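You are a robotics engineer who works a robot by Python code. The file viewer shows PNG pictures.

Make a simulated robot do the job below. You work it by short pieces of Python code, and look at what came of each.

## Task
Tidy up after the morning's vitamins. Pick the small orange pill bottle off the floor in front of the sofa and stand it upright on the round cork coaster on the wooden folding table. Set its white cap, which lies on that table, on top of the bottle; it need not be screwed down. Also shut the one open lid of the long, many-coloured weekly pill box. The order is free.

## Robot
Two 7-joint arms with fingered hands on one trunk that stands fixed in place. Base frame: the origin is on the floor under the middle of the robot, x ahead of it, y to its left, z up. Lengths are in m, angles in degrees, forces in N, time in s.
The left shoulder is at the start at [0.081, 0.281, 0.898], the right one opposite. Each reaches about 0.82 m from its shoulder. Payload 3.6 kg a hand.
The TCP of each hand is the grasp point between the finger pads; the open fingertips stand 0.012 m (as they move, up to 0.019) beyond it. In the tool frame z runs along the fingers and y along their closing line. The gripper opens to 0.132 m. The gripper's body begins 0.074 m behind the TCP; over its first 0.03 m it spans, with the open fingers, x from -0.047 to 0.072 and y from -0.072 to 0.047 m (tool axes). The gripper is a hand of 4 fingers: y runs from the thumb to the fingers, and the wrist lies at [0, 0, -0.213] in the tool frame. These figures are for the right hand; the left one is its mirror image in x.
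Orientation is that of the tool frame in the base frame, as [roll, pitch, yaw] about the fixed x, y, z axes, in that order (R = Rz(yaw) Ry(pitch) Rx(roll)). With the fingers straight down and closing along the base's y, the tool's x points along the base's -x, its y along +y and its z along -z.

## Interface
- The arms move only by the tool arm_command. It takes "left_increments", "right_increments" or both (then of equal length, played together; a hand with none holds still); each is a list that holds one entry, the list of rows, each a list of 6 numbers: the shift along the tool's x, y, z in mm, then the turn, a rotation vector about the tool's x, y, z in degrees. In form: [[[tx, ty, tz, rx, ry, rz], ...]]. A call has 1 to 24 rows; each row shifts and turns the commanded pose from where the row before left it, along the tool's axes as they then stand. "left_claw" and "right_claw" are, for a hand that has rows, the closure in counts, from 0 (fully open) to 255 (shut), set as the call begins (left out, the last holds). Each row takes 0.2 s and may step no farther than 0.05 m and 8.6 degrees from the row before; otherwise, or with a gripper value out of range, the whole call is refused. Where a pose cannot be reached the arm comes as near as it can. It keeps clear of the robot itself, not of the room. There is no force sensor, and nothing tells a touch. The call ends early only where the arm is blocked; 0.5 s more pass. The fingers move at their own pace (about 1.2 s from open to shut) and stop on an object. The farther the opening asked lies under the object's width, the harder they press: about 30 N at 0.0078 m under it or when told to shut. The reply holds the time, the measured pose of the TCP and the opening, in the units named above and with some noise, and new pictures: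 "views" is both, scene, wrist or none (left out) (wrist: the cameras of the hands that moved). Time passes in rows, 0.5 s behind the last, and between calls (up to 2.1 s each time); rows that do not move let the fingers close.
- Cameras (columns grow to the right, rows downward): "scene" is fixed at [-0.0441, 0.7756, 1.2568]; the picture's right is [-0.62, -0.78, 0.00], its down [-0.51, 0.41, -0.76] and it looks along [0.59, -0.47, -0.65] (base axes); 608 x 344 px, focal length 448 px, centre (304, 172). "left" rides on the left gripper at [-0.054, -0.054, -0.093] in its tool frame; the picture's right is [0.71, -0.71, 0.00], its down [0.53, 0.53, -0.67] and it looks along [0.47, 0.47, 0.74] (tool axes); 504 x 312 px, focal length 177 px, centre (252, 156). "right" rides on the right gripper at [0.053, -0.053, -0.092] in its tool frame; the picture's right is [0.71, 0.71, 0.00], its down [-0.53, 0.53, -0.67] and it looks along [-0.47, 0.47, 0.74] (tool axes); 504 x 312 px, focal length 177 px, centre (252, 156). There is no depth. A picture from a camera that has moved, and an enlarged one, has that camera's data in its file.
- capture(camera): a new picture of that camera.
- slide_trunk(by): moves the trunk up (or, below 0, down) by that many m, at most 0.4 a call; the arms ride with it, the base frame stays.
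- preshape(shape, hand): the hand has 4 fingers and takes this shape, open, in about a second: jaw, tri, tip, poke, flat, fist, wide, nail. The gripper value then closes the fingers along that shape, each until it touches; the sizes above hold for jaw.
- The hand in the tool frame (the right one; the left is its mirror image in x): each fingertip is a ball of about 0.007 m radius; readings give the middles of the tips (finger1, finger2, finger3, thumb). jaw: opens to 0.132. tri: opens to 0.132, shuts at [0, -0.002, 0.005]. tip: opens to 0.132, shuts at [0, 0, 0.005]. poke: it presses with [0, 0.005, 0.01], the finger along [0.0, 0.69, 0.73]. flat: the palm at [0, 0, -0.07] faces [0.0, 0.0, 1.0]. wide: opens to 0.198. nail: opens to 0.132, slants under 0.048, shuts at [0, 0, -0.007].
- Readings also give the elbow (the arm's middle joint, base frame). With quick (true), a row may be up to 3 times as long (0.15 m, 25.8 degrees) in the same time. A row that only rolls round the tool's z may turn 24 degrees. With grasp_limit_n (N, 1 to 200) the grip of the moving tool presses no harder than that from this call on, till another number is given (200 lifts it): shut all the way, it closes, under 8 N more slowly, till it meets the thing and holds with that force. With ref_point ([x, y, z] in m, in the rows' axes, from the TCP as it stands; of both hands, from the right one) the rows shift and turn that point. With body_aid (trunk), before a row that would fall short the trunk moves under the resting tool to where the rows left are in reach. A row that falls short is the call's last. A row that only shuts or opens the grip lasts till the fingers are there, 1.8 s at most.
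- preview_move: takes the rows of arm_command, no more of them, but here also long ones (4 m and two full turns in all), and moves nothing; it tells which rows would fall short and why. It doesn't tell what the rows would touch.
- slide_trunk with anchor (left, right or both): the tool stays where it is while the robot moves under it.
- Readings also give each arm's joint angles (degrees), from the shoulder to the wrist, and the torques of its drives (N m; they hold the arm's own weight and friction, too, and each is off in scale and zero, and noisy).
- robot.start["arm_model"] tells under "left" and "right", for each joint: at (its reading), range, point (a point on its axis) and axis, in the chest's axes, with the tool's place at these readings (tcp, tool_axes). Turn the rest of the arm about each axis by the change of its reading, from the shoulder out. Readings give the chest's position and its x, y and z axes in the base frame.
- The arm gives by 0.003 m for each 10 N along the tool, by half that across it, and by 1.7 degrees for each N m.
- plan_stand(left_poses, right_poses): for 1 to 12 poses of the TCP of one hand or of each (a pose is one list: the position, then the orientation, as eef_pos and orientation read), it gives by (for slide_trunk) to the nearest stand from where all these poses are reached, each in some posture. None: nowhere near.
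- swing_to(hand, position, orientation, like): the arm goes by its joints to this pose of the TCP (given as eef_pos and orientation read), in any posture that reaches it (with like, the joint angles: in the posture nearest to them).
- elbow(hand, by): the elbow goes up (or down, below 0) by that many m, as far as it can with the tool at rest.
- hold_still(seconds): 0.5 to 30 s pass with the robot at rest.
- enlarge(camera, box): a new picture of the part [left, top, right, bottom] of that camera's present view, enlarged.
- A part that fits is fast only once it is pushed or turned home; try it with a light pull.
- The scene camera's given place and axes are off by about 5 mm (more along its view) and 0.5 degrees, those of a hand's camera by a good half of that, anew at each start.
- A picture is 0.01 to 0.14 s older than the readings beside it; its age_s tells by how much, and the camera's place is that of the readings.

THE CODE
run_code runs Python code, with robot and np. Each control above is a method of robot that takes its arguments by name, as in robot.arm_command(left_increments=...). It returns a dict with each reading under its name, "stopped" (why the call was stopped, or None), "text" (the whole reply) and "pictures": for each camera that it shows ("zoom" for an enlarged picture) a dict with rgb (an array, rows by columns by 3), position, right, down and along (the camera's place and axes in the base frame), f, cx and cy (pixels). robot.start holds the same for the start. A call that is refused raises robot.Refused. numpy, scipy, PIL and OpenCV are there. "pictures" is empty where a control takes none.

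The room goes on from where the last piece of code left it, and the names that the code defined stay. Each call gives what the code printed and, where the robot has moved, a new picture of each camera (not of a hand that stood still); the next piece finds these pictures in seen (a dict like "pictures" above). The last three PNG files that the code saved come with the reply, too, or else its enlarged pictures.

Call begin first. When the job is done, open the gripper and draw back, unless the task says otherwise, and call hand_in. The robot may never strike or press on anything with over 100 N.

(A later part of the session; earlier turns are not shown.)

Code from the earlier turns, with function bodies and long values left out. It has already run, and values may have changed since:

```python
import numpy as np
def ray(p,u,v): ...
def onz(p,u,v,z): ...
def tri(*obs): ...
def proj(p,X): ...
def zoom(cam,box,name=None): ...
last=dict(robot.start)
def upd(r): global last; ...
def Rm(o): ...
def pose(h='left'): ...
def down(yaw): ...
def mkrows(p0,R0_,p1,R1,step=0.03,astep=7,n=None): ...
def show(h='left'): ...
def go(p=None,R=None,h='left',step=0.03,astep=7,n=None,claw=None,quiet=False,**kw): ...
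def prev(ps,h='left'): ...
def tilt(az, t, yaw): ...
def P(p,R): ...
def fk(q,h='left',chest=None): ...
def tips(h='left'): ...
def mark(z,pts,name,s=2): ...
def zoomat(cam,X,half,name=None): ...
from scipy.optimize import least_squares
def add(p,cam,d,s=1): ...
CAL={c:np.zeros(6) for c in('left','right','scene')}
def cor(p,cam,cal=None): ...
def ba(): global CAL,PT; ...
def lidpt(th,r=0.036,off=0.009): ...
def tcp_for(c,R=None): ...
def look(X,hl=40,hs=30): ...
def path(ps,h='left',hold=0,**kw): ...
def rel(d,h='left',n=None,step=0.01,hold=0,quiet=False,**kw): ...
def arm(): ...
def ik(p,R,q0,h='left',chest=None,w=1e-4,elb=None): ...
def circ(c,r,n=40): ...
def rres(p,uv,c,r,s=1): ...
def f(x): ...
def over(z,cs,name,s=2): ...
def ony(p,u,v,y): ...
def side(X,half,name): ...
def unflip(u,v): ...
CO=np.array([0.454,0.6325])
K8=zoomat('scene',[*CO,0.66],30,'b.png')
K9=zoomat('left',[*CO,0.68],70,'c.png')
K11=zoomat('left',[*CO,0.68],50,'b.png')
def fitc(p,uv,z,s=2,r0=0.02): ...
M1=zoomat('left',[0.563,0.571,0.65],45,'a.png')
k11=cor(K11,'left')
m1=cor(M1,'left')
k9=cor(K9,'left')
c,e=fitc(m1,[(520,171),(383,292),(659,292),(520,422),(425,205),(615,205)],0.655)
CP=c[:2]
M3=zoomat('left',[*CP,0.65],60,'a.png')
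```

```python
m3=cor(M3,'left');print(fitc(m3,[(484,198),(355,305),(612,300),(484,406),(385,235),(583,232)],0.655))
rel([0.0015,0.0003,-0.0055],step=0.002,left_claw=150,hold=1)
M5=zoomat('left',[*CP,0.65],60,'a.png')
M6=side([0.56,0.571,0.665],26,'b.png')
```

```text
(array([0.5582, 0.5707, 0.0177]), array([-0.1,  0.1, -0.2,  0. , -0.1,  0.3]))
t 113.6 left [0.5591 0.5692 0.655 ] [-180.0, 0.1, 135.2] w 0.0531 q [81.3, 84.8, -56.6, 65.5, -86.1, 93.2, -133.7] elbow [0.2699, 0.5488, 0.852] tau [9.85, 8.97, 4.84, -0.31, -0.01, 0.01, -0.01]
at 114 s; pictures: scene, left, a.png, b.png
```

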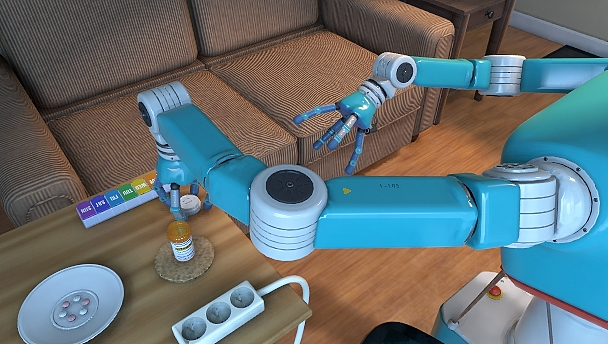

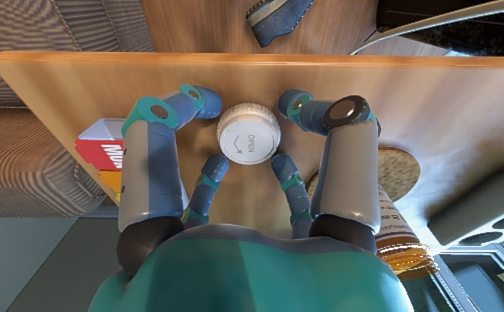

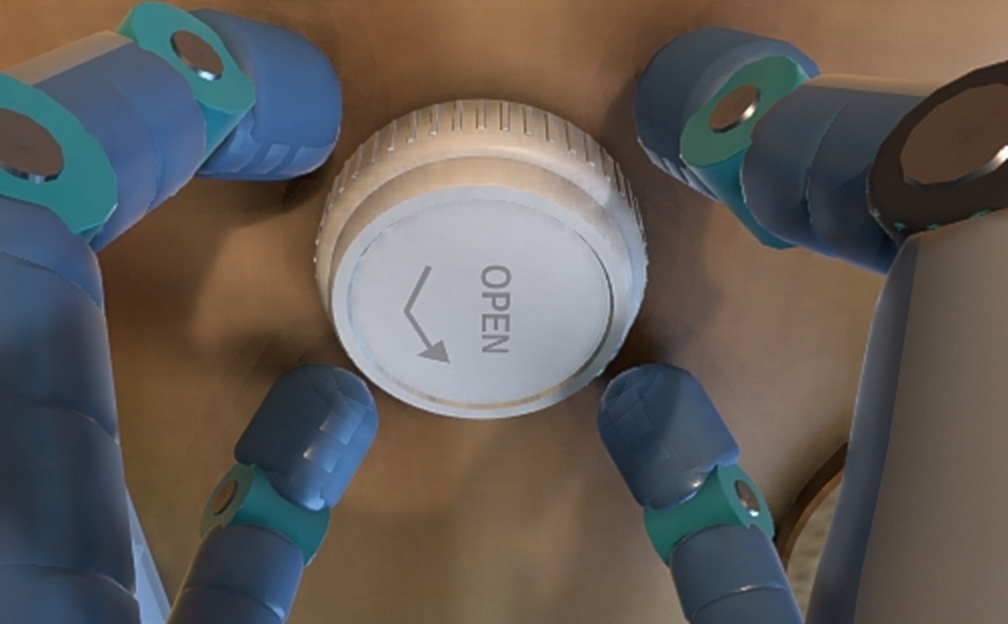

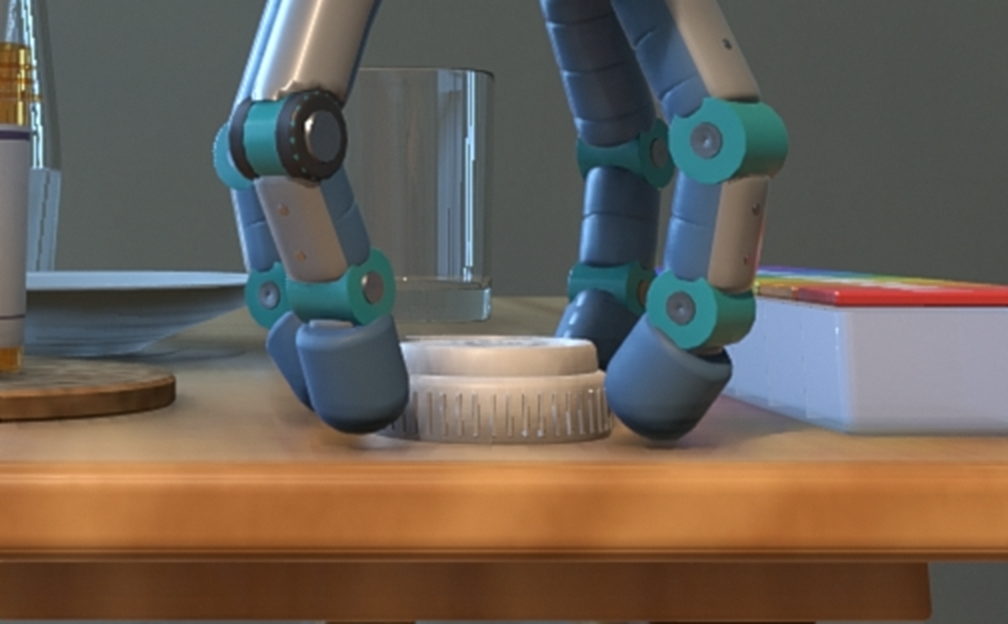

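```python
rel([0,0.0005,-0.0008],n=1)
rel([0,0,0],n=1,hold=3,left_claw=255,grasp_limit_n=6);print(last['left_fingertips'])
PC=pose()[0].copy()
M7=side([0.56,0.571,0.665],26,'a.png')
rel([0,0,0.025],step=0.004);print(last['left_fingertips'])
M8=side([0.56,0.571,0.675],26,'b.png')
M9=zoom('left',[153,75,347,195]);mark(M9,[],'c.png')
```

```text
t 114.2 left [0.5586 0.5712 0.6543] [179.9, 0.1, 135.2] w 0.0533 q [81.2, 84.8, -56.7, 65.3, -86.1, 93.1, -133.9] elbow [0.2699, 0.5488, 0.852] tau [9.28, 9.07, 4.79, -0.61, -0.02, -0.06, -0.04]
t 115.9 left [0.5587 0.5712 0.6542] [-180.0, 0.1, 135.2] w 0.0381 q [81.2, 84.8, -56.7, 65.3, -86.1, 93.1, -133.9] elbow [0.2699, 0.5488, 0.852] tau [9.63, 8.99, 4.89, -0.39, 0.0, 0.0, 0.01]
[[-0.0274, -0.0005, 0.0053], [-0.001, 0.0271, 0.0053], [0.0262, 0.0005, 0.0045], [0.0004, -0.0247, 0.0055]]
t 117.7 left [0.5584 0.5726 0.68  ] [-180.0, 0.2, 135.2] w 0.0381 q [84.0, 85.2, -56.0, 64.3, -86.5, 96.5, -134.4] elbow [0.2716, 0.5457, 0.8563] tau [9.55, 9.0, 4.82, -0.08, 0.06, 0.02, 0.0]
[[-0.0257, -0.0004, 0.0051], [-0.001, 0.0271, 0.0053], [0.0262, 0.0005, 0.0045], [0.0004, -0.0247, 0.0055]]
at 118 s; pictures: scene, left, a.png, b.png, c.png
```

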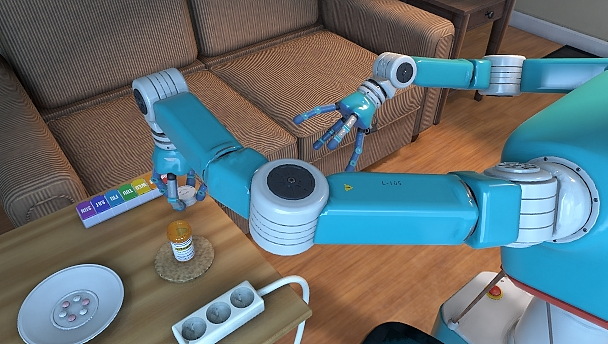

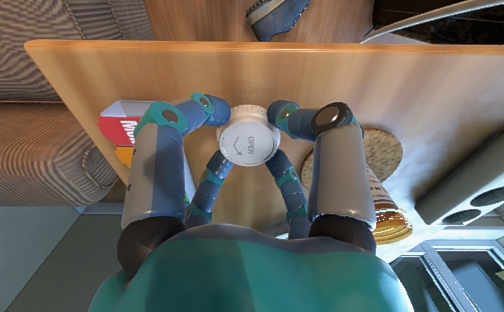

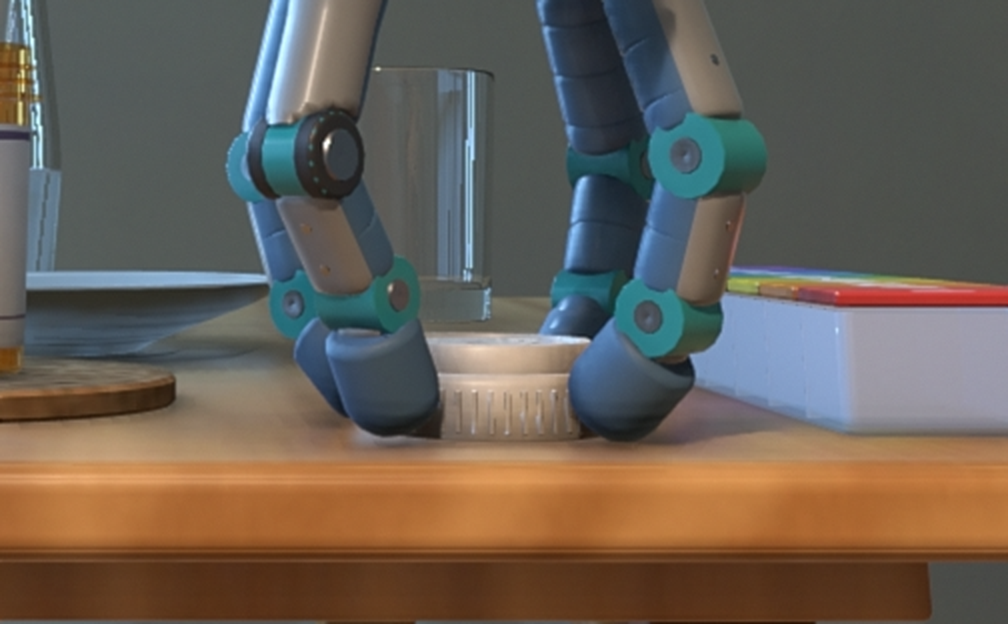

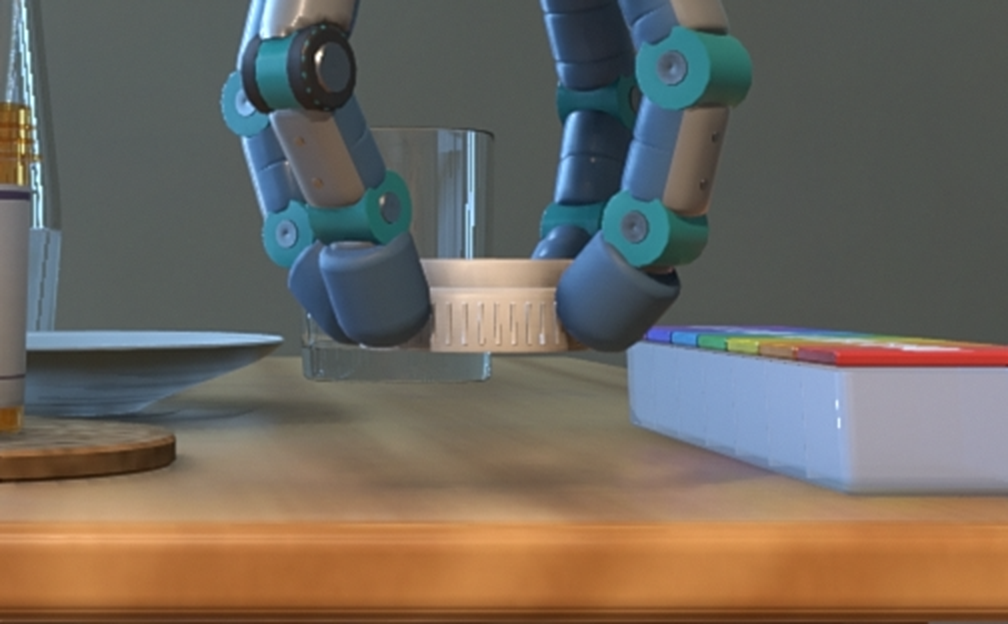

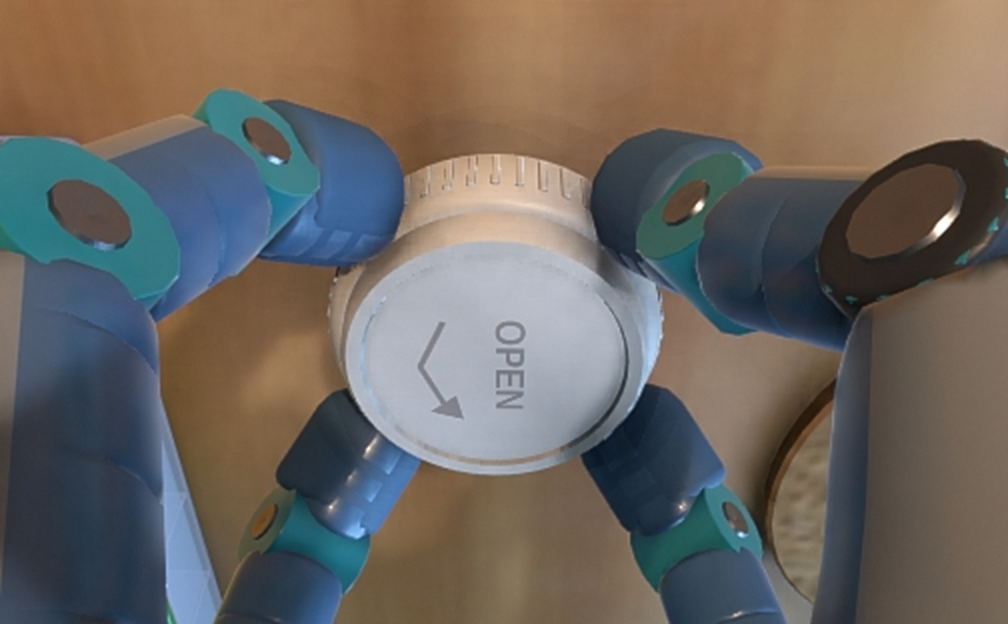

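```python
BT=np.array([0.454,0.631])
go([0.555,0.573,0.765],down(135),step=0.02)
go([*BT,0.765],down(135),step=0.02)
go([*BT,0.740],down(135),step=0.006)
N1=side([*BT,0.715],26,'a.png')
N2=zoomat('scene',[*BT,0.715],28,'b.png')
N3=zoom('left',[153,60,347,180]);mark(N3,[],'c.png')
```

```text
t 119.3 left [0.558  0.5713 0.7641] [-179.8, -0.2, 134.9] w 0.0381 q [96.0, 83.4, -55.1, 57.3, -90.6, 108.7, -137.4] elbow [0.2847, 0.53, 0.8864] tau [9.71, 6.73, 4.45, 0.22, 0.08, -0.07, 0.04]
t 121.0 left [0.4525 0.6335 0.766 ] [-179.9, -0.1, 134.9] w 0.0381 q [82.3, 105.3, -53.3, 73.2, -77.6, 102.8, -141.8] elbow [0.1783, 0.5717, 0.9092] tau [5.77, 8.96, 4.77, -0.7, 0.04, 0.0, 0.05]
t 122.5 left [0.4532 0.6305 0.7393] [179.8, 0.0, 135.0] w 0.0381 q [78.6, 106.4, -54.9, 76.5, -75.5, 97.2, -140.7] elbow [0.1776, 0.5704, 0.9084] tau [6.4, 9.02, 5.31, -1.29, -0.09, 0.1, 0.03]
at 122 s; pictures: scene, left, a.png, b.png, c.png
```

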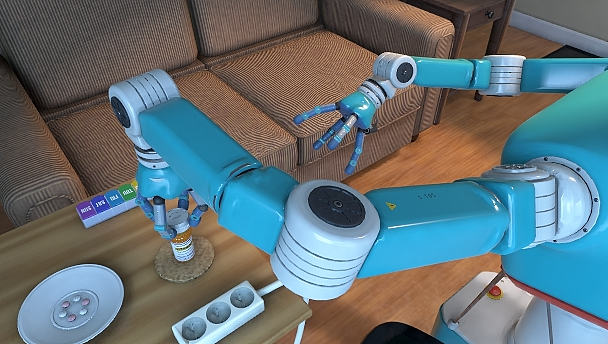

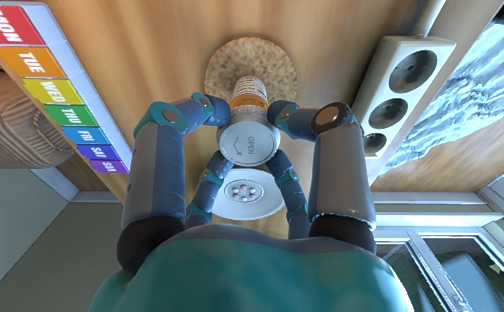

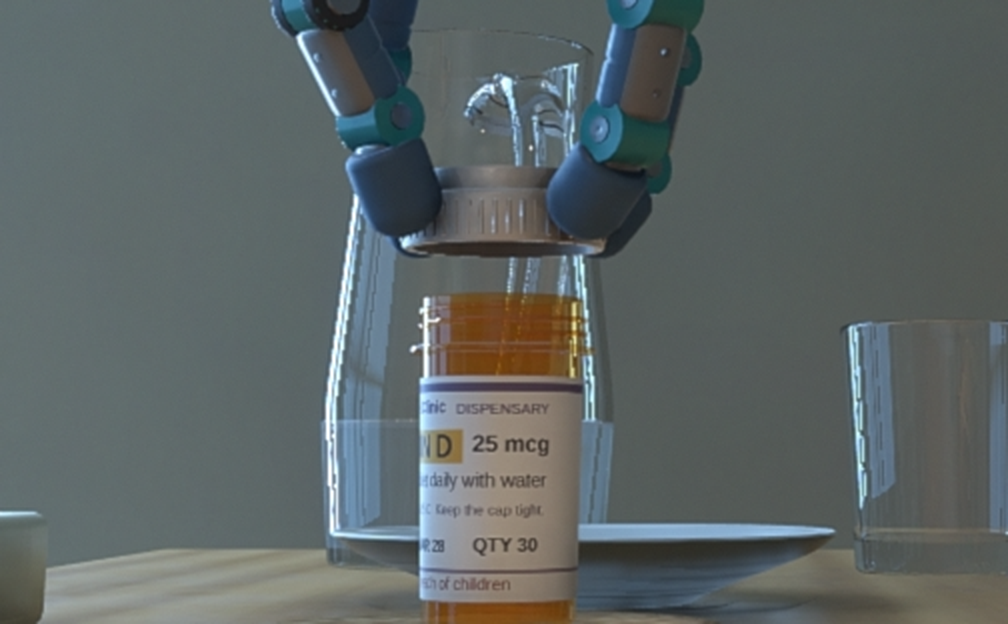

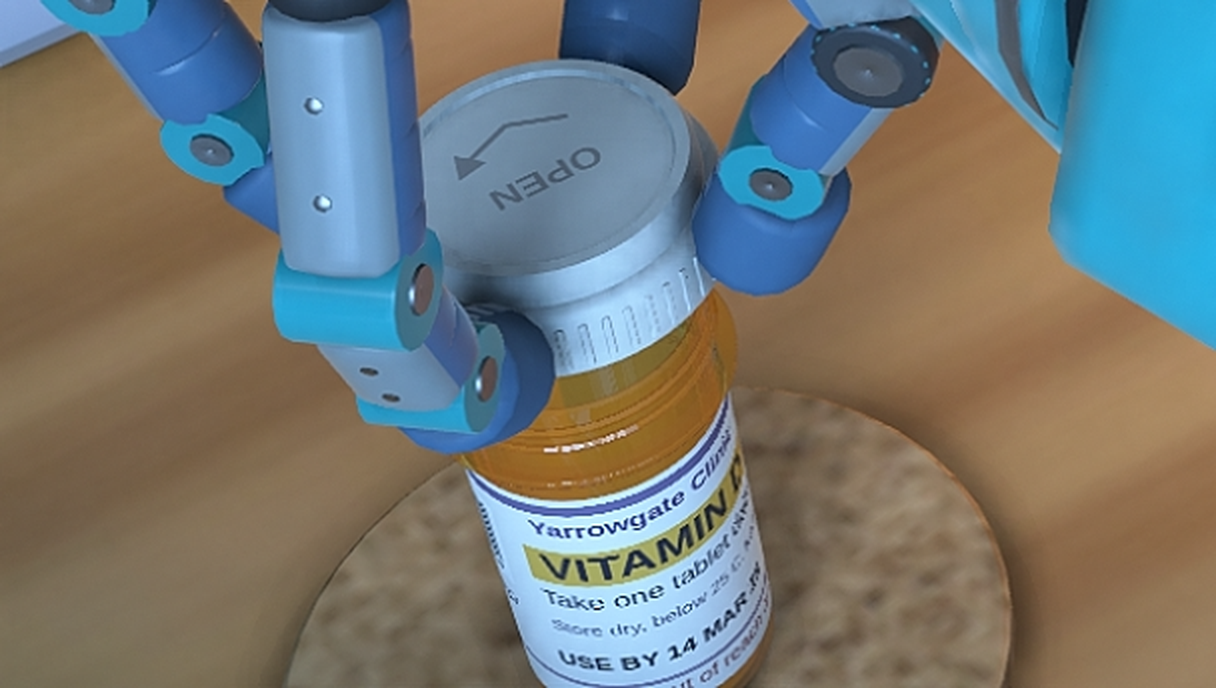

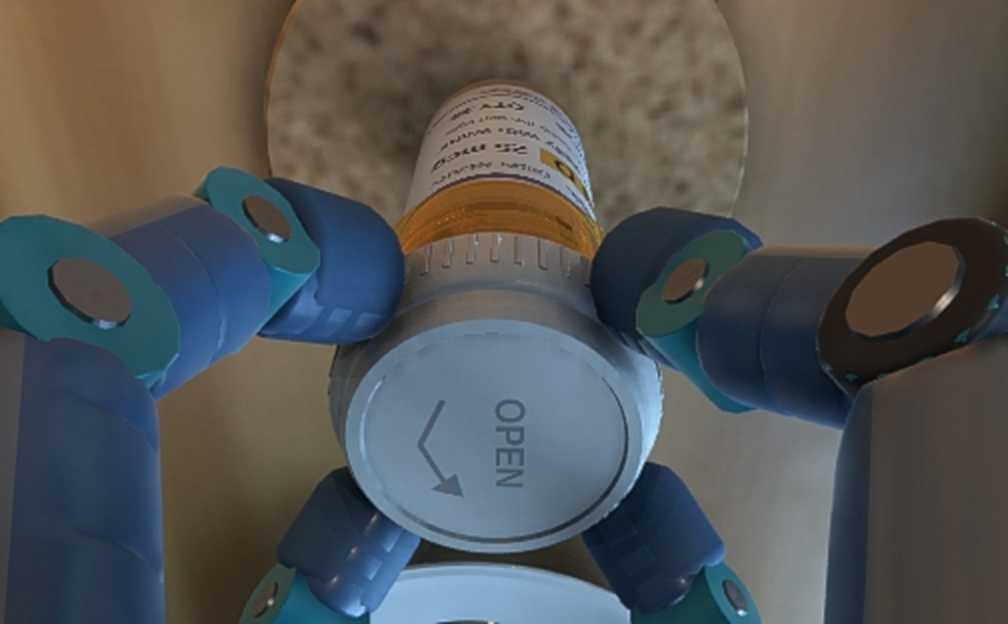

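```python
n3=cor(N3,'left');n2=cor(N2,'scene');zt=pose()[0][2]
print('cap ring',fitc(n3,[(495,333),(362,440),(628,440),(495,541),(400,365),(590,363)],zt+0.001))
def fitr(p,uv,z,r,s=2):
    q=least_squares(lambda x:rres(p,uv,np.array([x[0],x[1],z]),r,s),[*BT]);return q.x,np.round(q.fun*1000,1)
print('cap bottom',fitr(n3,[(495,232),(425,246),(570,248)],zt-0.0152,0.0221))
print('flange',fitr(n3,[(500,180),(430,200),(570,201),(400,232),(601,232)],0.7023,0.0197))
print('base',fitr(n3,[(502,79),(455,97),(550,97)],0.6455,0.016))
c=fitc(n2,[(570,68),(672,130),(610,236),(490,264),(425,135),(480,90)],zt+0.001);print('scene cap ring',c)
print('scene flange',fitr(n2,[(737,335),(727,300),(715,395),(640,463),(560,487)],0.7023,0.0197))
cx,cy=c[0][:2]
over(n2,[([cx,cy,zt+0.001],0.0175),([cx,cy,zt-0.0152],0.0221),([cx,cy,0.7023],0.0197),([cx,cy,0.7135],0.0168)],'a.png')
over(cor(K8,'scene'),[([cx,cy,0.7023],0.0197),([cx,cy,0.7135],0.0168),([cx,cy,0.645],0.0158)],'b.png')
```

```text
cap ring (array([0.4524, 0.6297, 0.0176]), array([ 0. ,  0.1, -0.1,  0. , -0.1,  0.2]))
cap bottom (array([0.4525, 0.6292]), array([-0.,  0.,  0.]))
flange (array([0.4522, 0.6295]), array([ 0.2,  0.1,  0. , -0.3, -0.3]))
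base (array([0.4524, 0.6297]), array([ 0.2, -0.1, -0.1]))
scene cap ring (array([0.4521, 0.6295, 0.0169]), array([ 0.3, -0.1, -0.2,  0.3, -0.3, -0. ]))
scene flange (array([0.4521, 0.6308]), array([ 0.3,  0.7, -0.8, -0.1,  0.8]))
at 122 s; pictures: a.png, b.png
```

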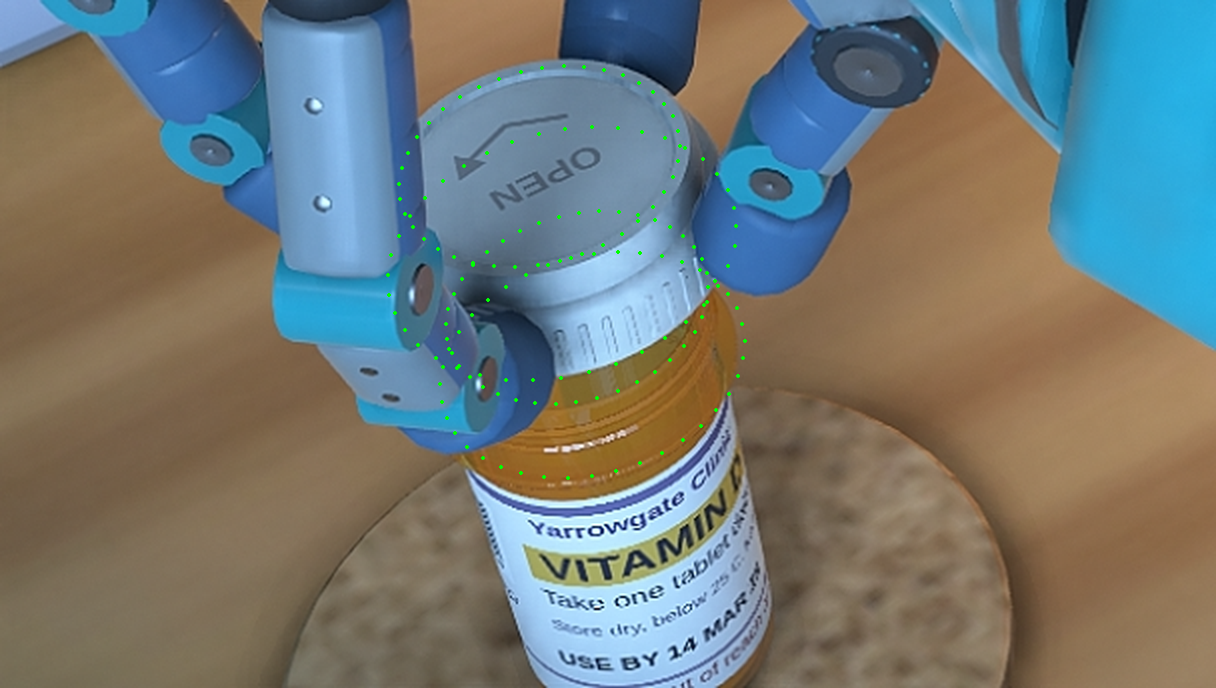

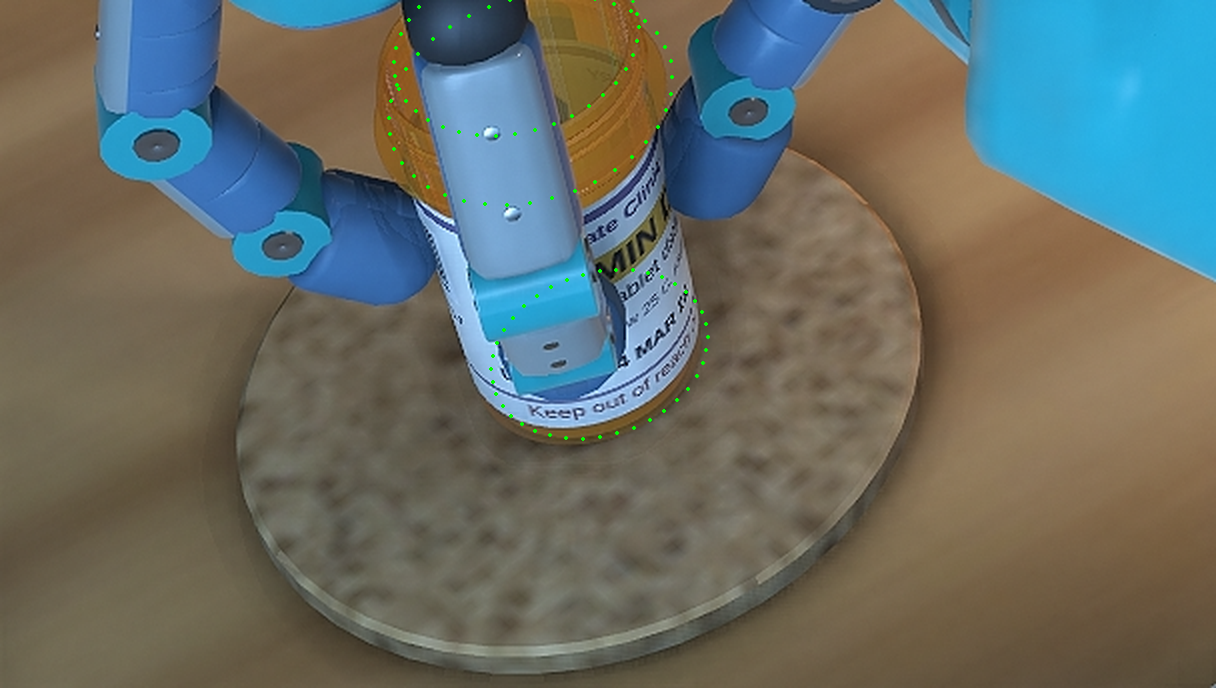

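```python
rel([0,0.0006,-0.008],step=0.002,hold=1)
N4=side([*BT,0.715],26,'a.png')
N5=zoomat('scene',[*BT,0.715],28,'b.png')
N6=zoom('left',[153,60,347,180]);mark(N6,[],'c.png')
```

```text
t 124.2 left [0.4529 0.6306 0.731 ] [179.8, 0.0, 135.0] w 0.0381 q [77.5, 106.8, -55.5, 77.0, -75.0, 95.5, -140.9] elbow [0.1697, 0.5728, 0.9091] tau [6.03, 9.82, 4.99, -1.21, -0.01, 0.05, 0.0]
at 124 s; pictures: scene, left, a.png, b.png, c.png
```

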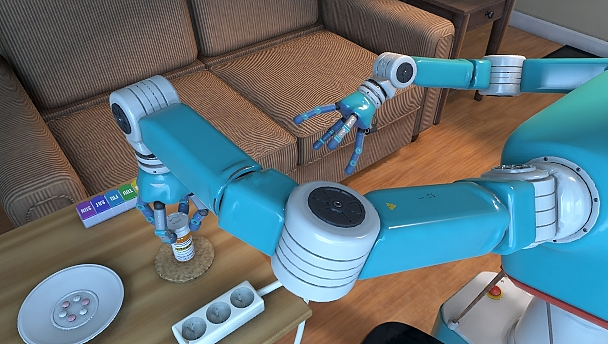

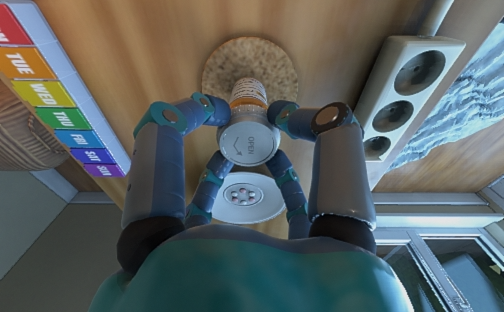

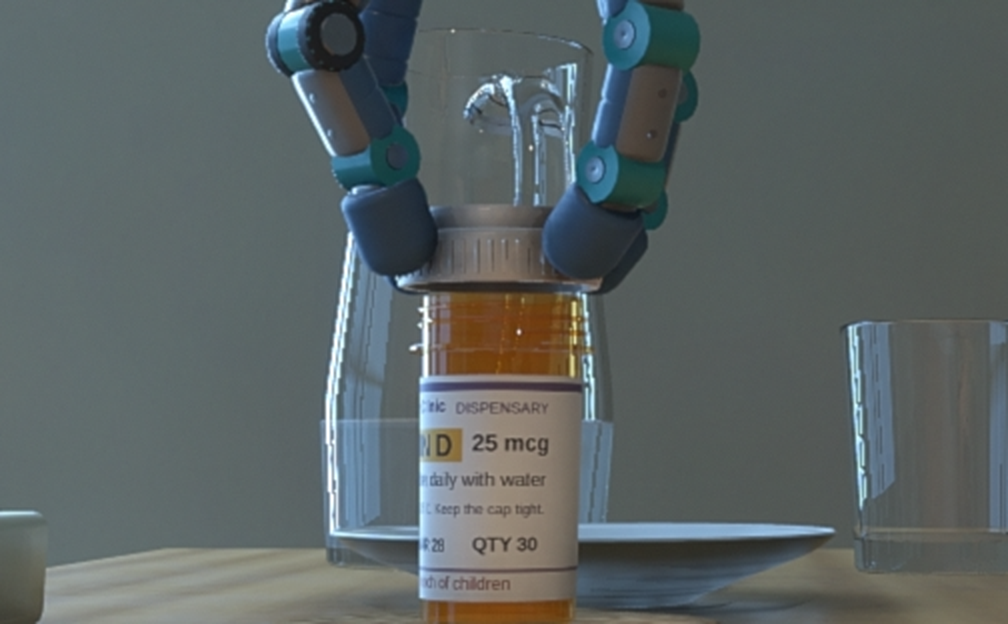

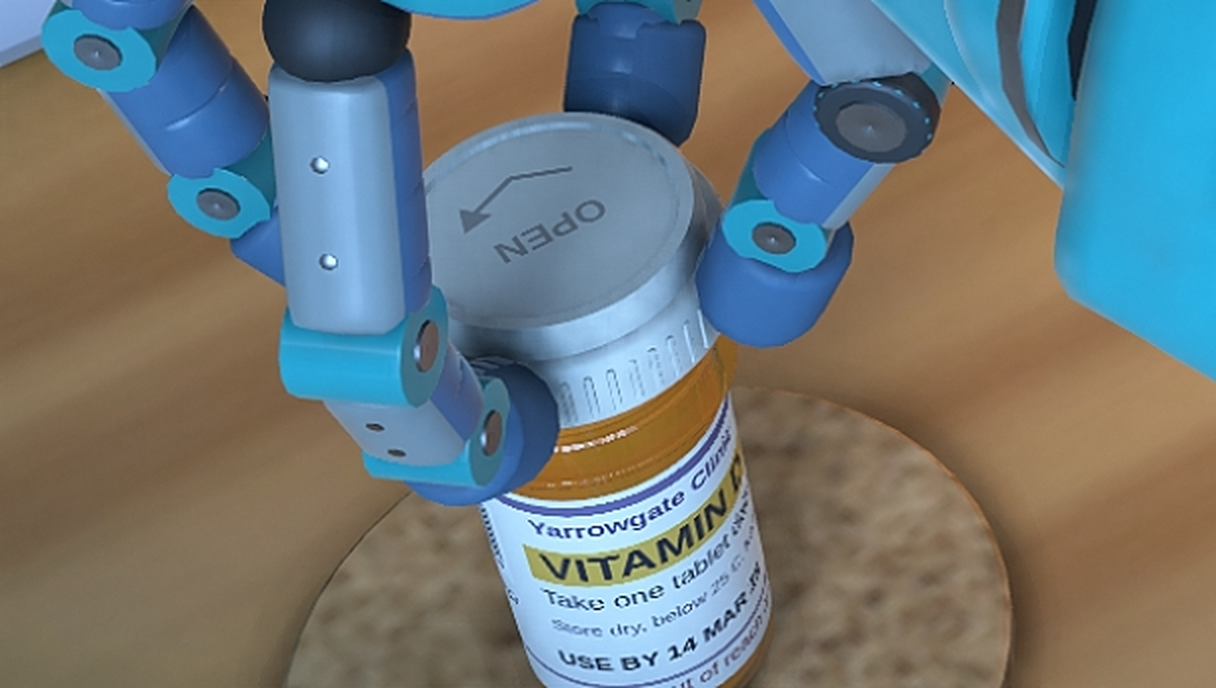

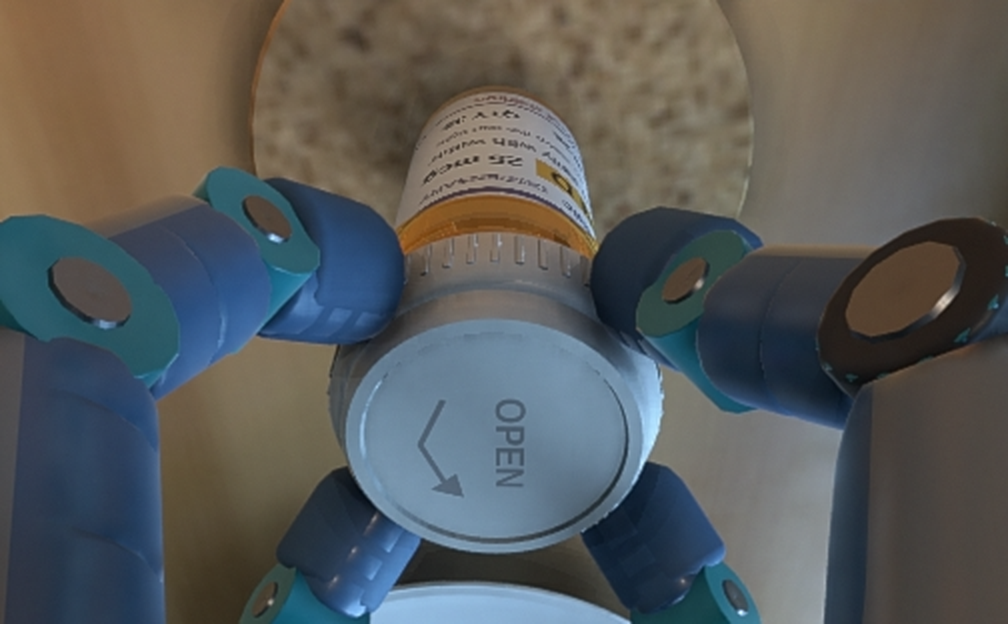

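```python
tau0=np.array(last['left_joint torques'])
for i in range(3):
    rel([0.0004 if i==0 else 0,0,-0.002],n=2,hold=1)
    d=np.array(last['left_joint torques'])-tau0
    if d[0]+d[1]+d[2]<-2.2: print('contact?',d);break
N7=side([*BT,0.715],26,'a.png')
N8=zoomat('scene',[*BT,0.715],28,'b.png')
```

```text
t 125.3 left [0.4543 0.6312 0.7294] [179.8, 0.0, 135.0] w 0.0381 q [77.3, 106.7, -55.6, 77.0, -75.0, 95.3, -140.9] elbow [0.1703, 0.5719, 0.9092] tau [5.88, 9.38, 4.95, -1.14, -0.01, 0.01, -0.01]
t 126.4 left [0.4543 0.6311 0.7282] [179.8, 0.0, 135.0] w 0.0381 q [77.0, 106.7, -55.7, 77.2, -74.9, 94.8, -140.9] elbow [0.1723, 0.5722, 0.9076] tau [5.94, 9.35, 5.08, -1.03, 0.0, 0.01, 0.01]
t 127.5 left [0.4554 0.6288 0.7259] [179.8, 0.0, 135.0] w 0.0385 q [76.8, 106.7, -55.8, 77.4, -74.8, 94.5, -140.7] elbow [0.1723, 0.5722, 0.9076] tau [5.86, 9.89, 5.11, -1.16, -0.02, 0.01, 0.0]
at 127 s; pictures: scene, left, a.png, b.png
```

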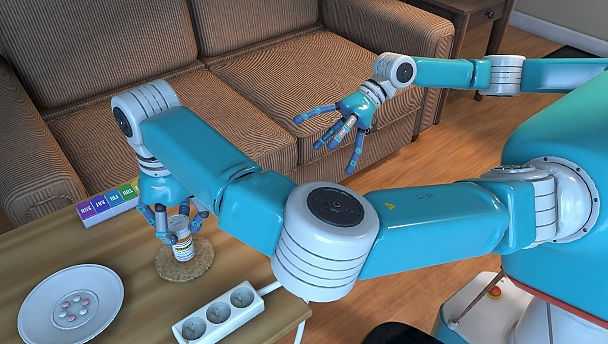

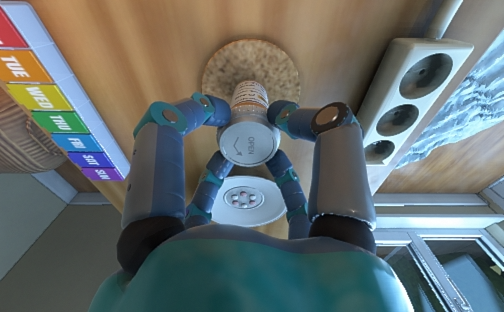

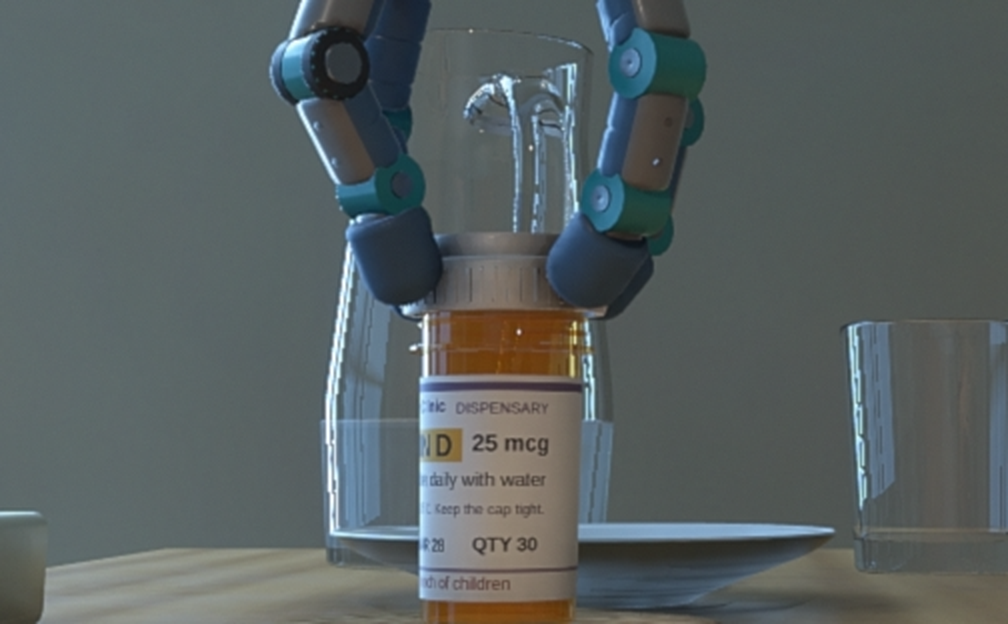

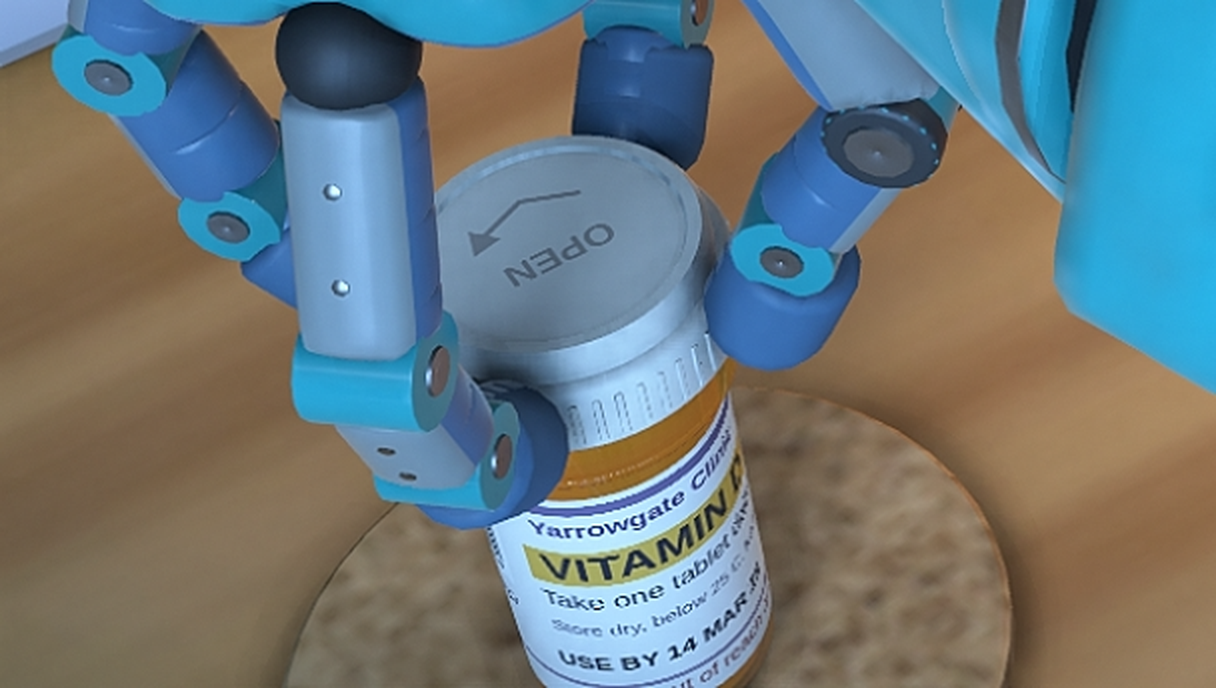

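```python
tau0=np.array(last['left_joint torques'])
for i in range(3):
    rel([-0.0004,0.001,-0.0012] if i==0 else [0,0,-0.0015],n=2,hold=1)
    d=np.array(last['left_joint torques'])-tau0
    if d[0]+d[1]+d[2]<-2.0: print('contact?',d);break
N9=side([*BT,0.715],26,'a.png')
N10=zoomat('scene',[*BT,0.715],28,'b.png')
```

```text
t 128.6 left [0.4544 0.6309 0.7239] [179.8, 0.0, 135.0] w 0.0382 q [76.7, 106.7, -55.9, 77.1, -74.8, 94.3, -141.0] elbow [0.1723, 0.5722, 0.9076] tau [5.81, 9.06, 5.03, -1.14, -0.01, 0.02, 0.0]
t 129.7 left [0.4533 0.6308 0.7228] [179.8, 0.0, 135.0] w 0.038 q [76.5, 106.8, -56.0, 77.4, -74.6, 94.1, -141.0] elbow [0.1723, 0.5722, 0.9076] tau [5.73, 9.97, 5.03, -1.17, -0.01, 0.04, 0.0]
t 130.8 left [0.453  0.6304 0.7219] [179.8, 0.0, 135.0] w 0.0385 q [76.3, 106.8, -56.1, 77.5, -74.5, 93.8, -141.0] elbow [0.1723, 0.5722, 0.9076] tau [5.61, 9.99, 5.02, -1.18, 0.0, 0.04, -0.01]
at 131 s; pictures: scene, left, a.png, b.png
```

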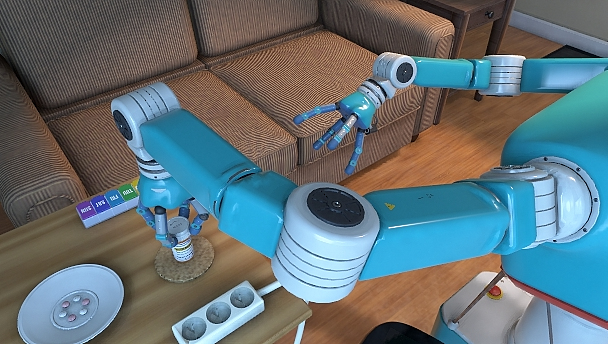

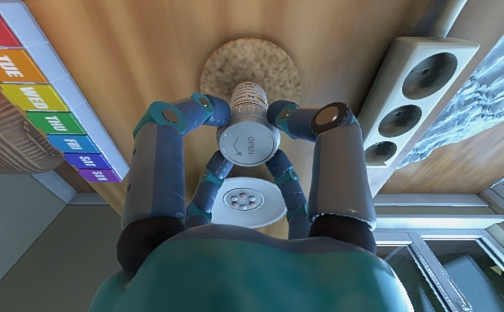

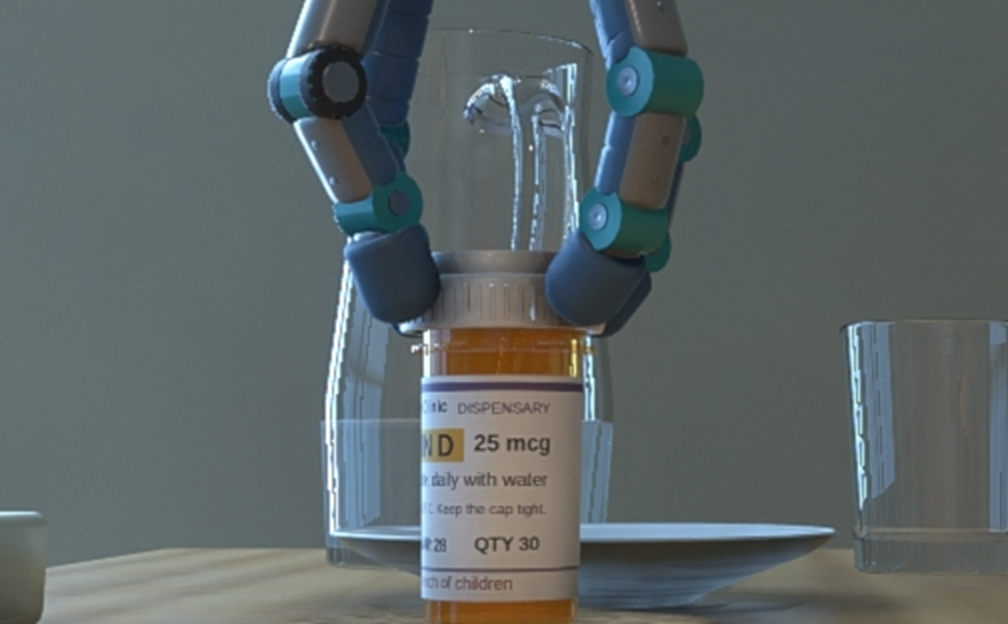

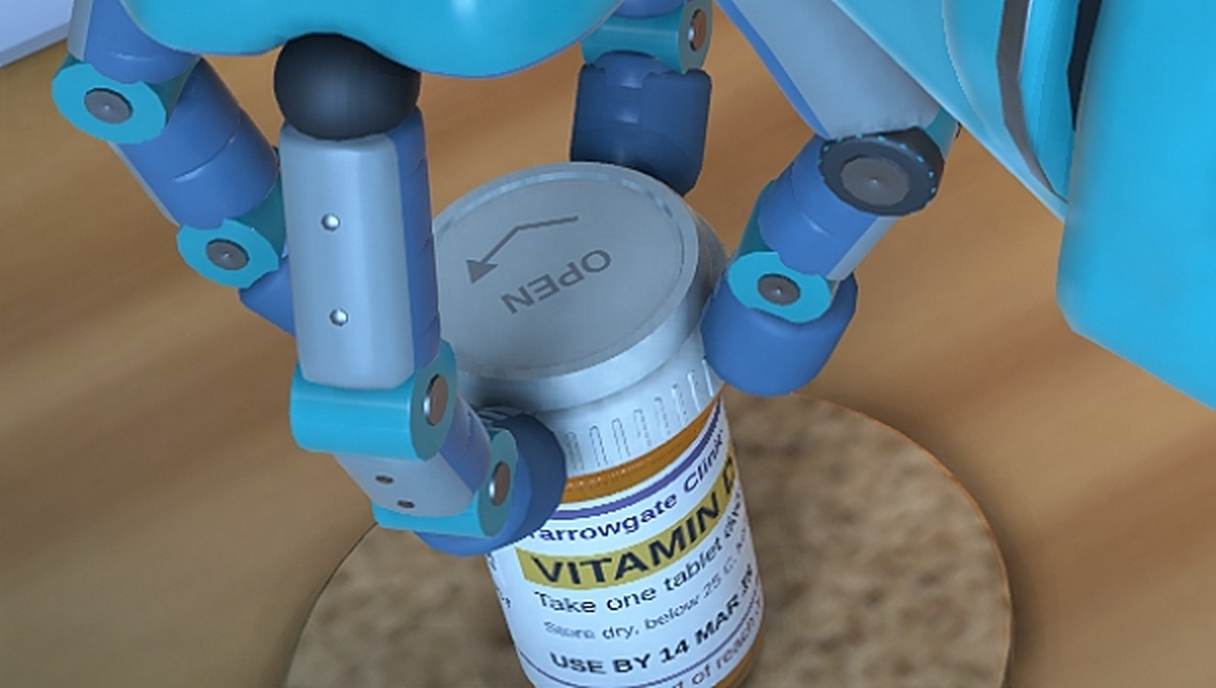

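```python
tau0=np.array(last['left_joint torques'])
for i in range(3):
    rel([0,0,-0.0012],n=2,hold=1)
    d=np.array(last['left_joint torques'])-tau0
    if d[0]+d[1]+d[2]<-1.6: print('contact?',d);break
N11=side([*BT,0.715],26,'a.png')
N12=zoomat('scene',[*BT,0.715],28,'b.png')
```

```text
t 131.9 left [0.4539 0.6307 0.7205] [179.8, 0.0, 135.0] w 0.0383 q [76.2, 106.8, -56.2, 77.6, -74.5, 93.5, -140.8] elbow [0.1723, 0.5722, 0.9076] tau [5.34, 9.13, 4.68, -1.04, 0.05, 0.06, -0.02]
t 133.0 left [0.4538 0.6312 0.7201] [179.7, 0.0, 135.0] w 0.0383 q [76.1, 106.8, -56.2, 77.5, -74.5, 93.4, -141.0] elbow [0.1723, 0.5722, 0.9076] tau [5.06, 8.86, 4.25, -1.08, -0.01, 0.04, 0.01]
contact? [-0.55 -1.13 -0.77  0.1  -0.01  0.    0.02]
at 133 s; pictures: scene, a.png, b.png
```

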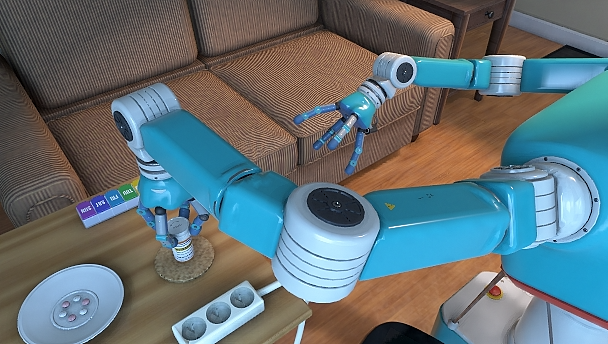

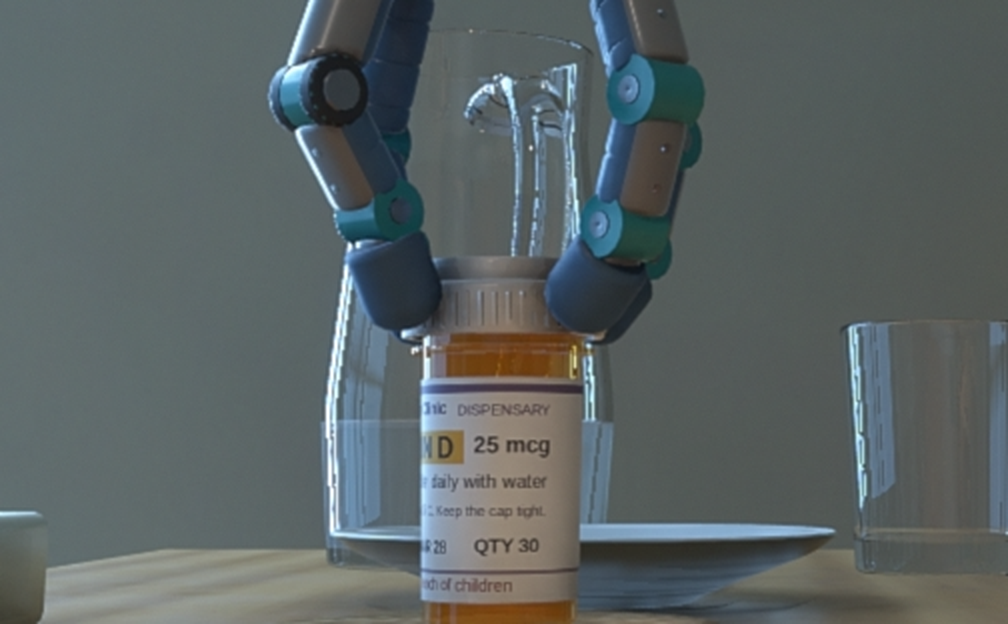

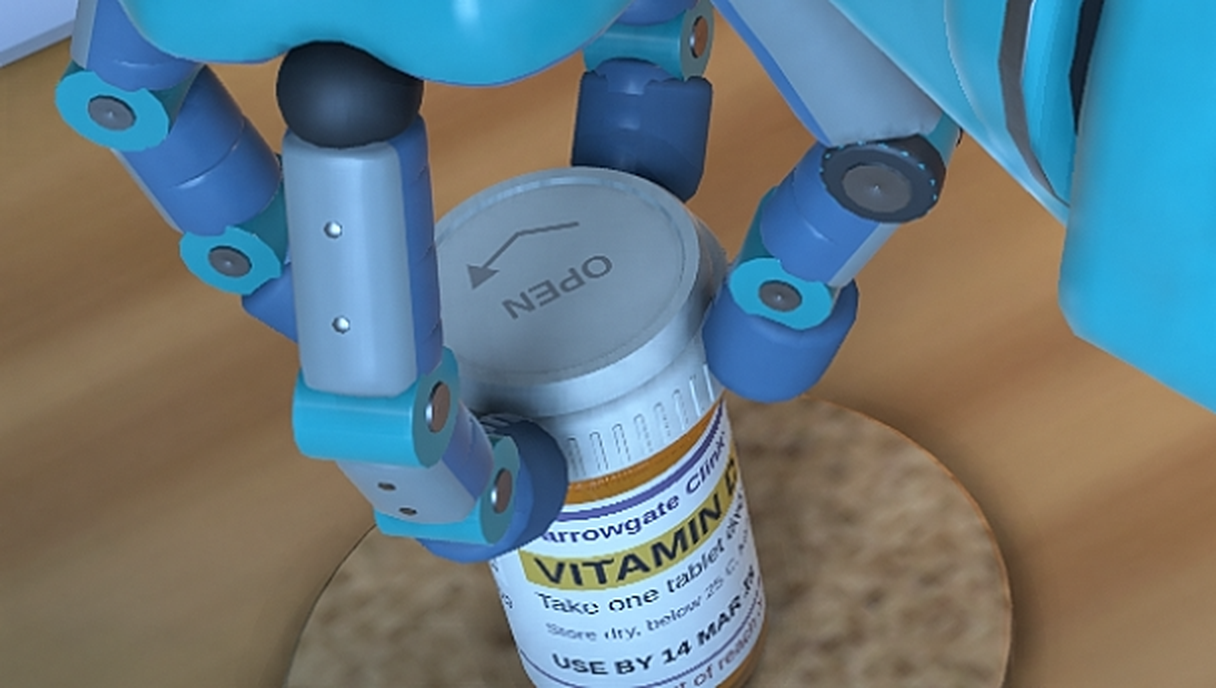

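```python
rel([0,0,0.0005],n=1)
rel([0,0,0],n=1,hold=2,left_claw=160)
rel([0,0,0],n=1,hold=2,left_claw=80)
rel([0,0,0.06],step=0.01)
O1=side([*BT,0.69],26,'a.png')
O2=zoomat('scene',[*BT,0.69],28,'b.png')
O3=zoomat('left',[*BT,0.69],50,'c.png')
```

```text
t 133.7 left [0.4538 0.6312 0.7201] [179.8, 0.0, 135.0] w 0.0386 q [76.1, 106.8, -56.2, 77.5, -74.5, 93.4, -141.0] elbow [0.1723, 0.5722, 0.9076] tau [4.96, 8.76, 4.36, -1.03, -0.02, 0.03, -0.03]
t 135.0 left [0.4542 0.6311 0.7184] [179.8, 0.0, 135.0] w 0.0495 q [76.0, 106.8, -56.3, 77.6, -74.5, 93.3, -140.9] elbow [0.1716, 0.572, 0.9102] tau [6.08, 9.92, 5.19, -1.27, -0.01, 0.01, 0.0]
t 136.4 left [0.4542 0.6311 0.7185] [179.8, 0.0, 135.0] w 0.0883 q [76.0, 106.8, -56.3, 77.6, -74.5, 93.3, -140.9] elbow [0.1696, 0.573, 0.9116] tau [5.79, 9.4, 5.06, -1.15, 0.0, 0.02, -0.01]
t 138.1 left [0.4539 0.6308 0.7793] [179.8, 0.0, 135.0] w 0.0883 q [83.0, 104.2, -50.5, 71.6, -79.4, 105.7, -141.9] elbow [0.1825, 0.5724, 0.9083] tau [6.21, 8.78, 4.86, -0.43, 0.06, 0.08, 0.05]
at 138 s; pictures: scene, left, a.png, b.png, c.png
```

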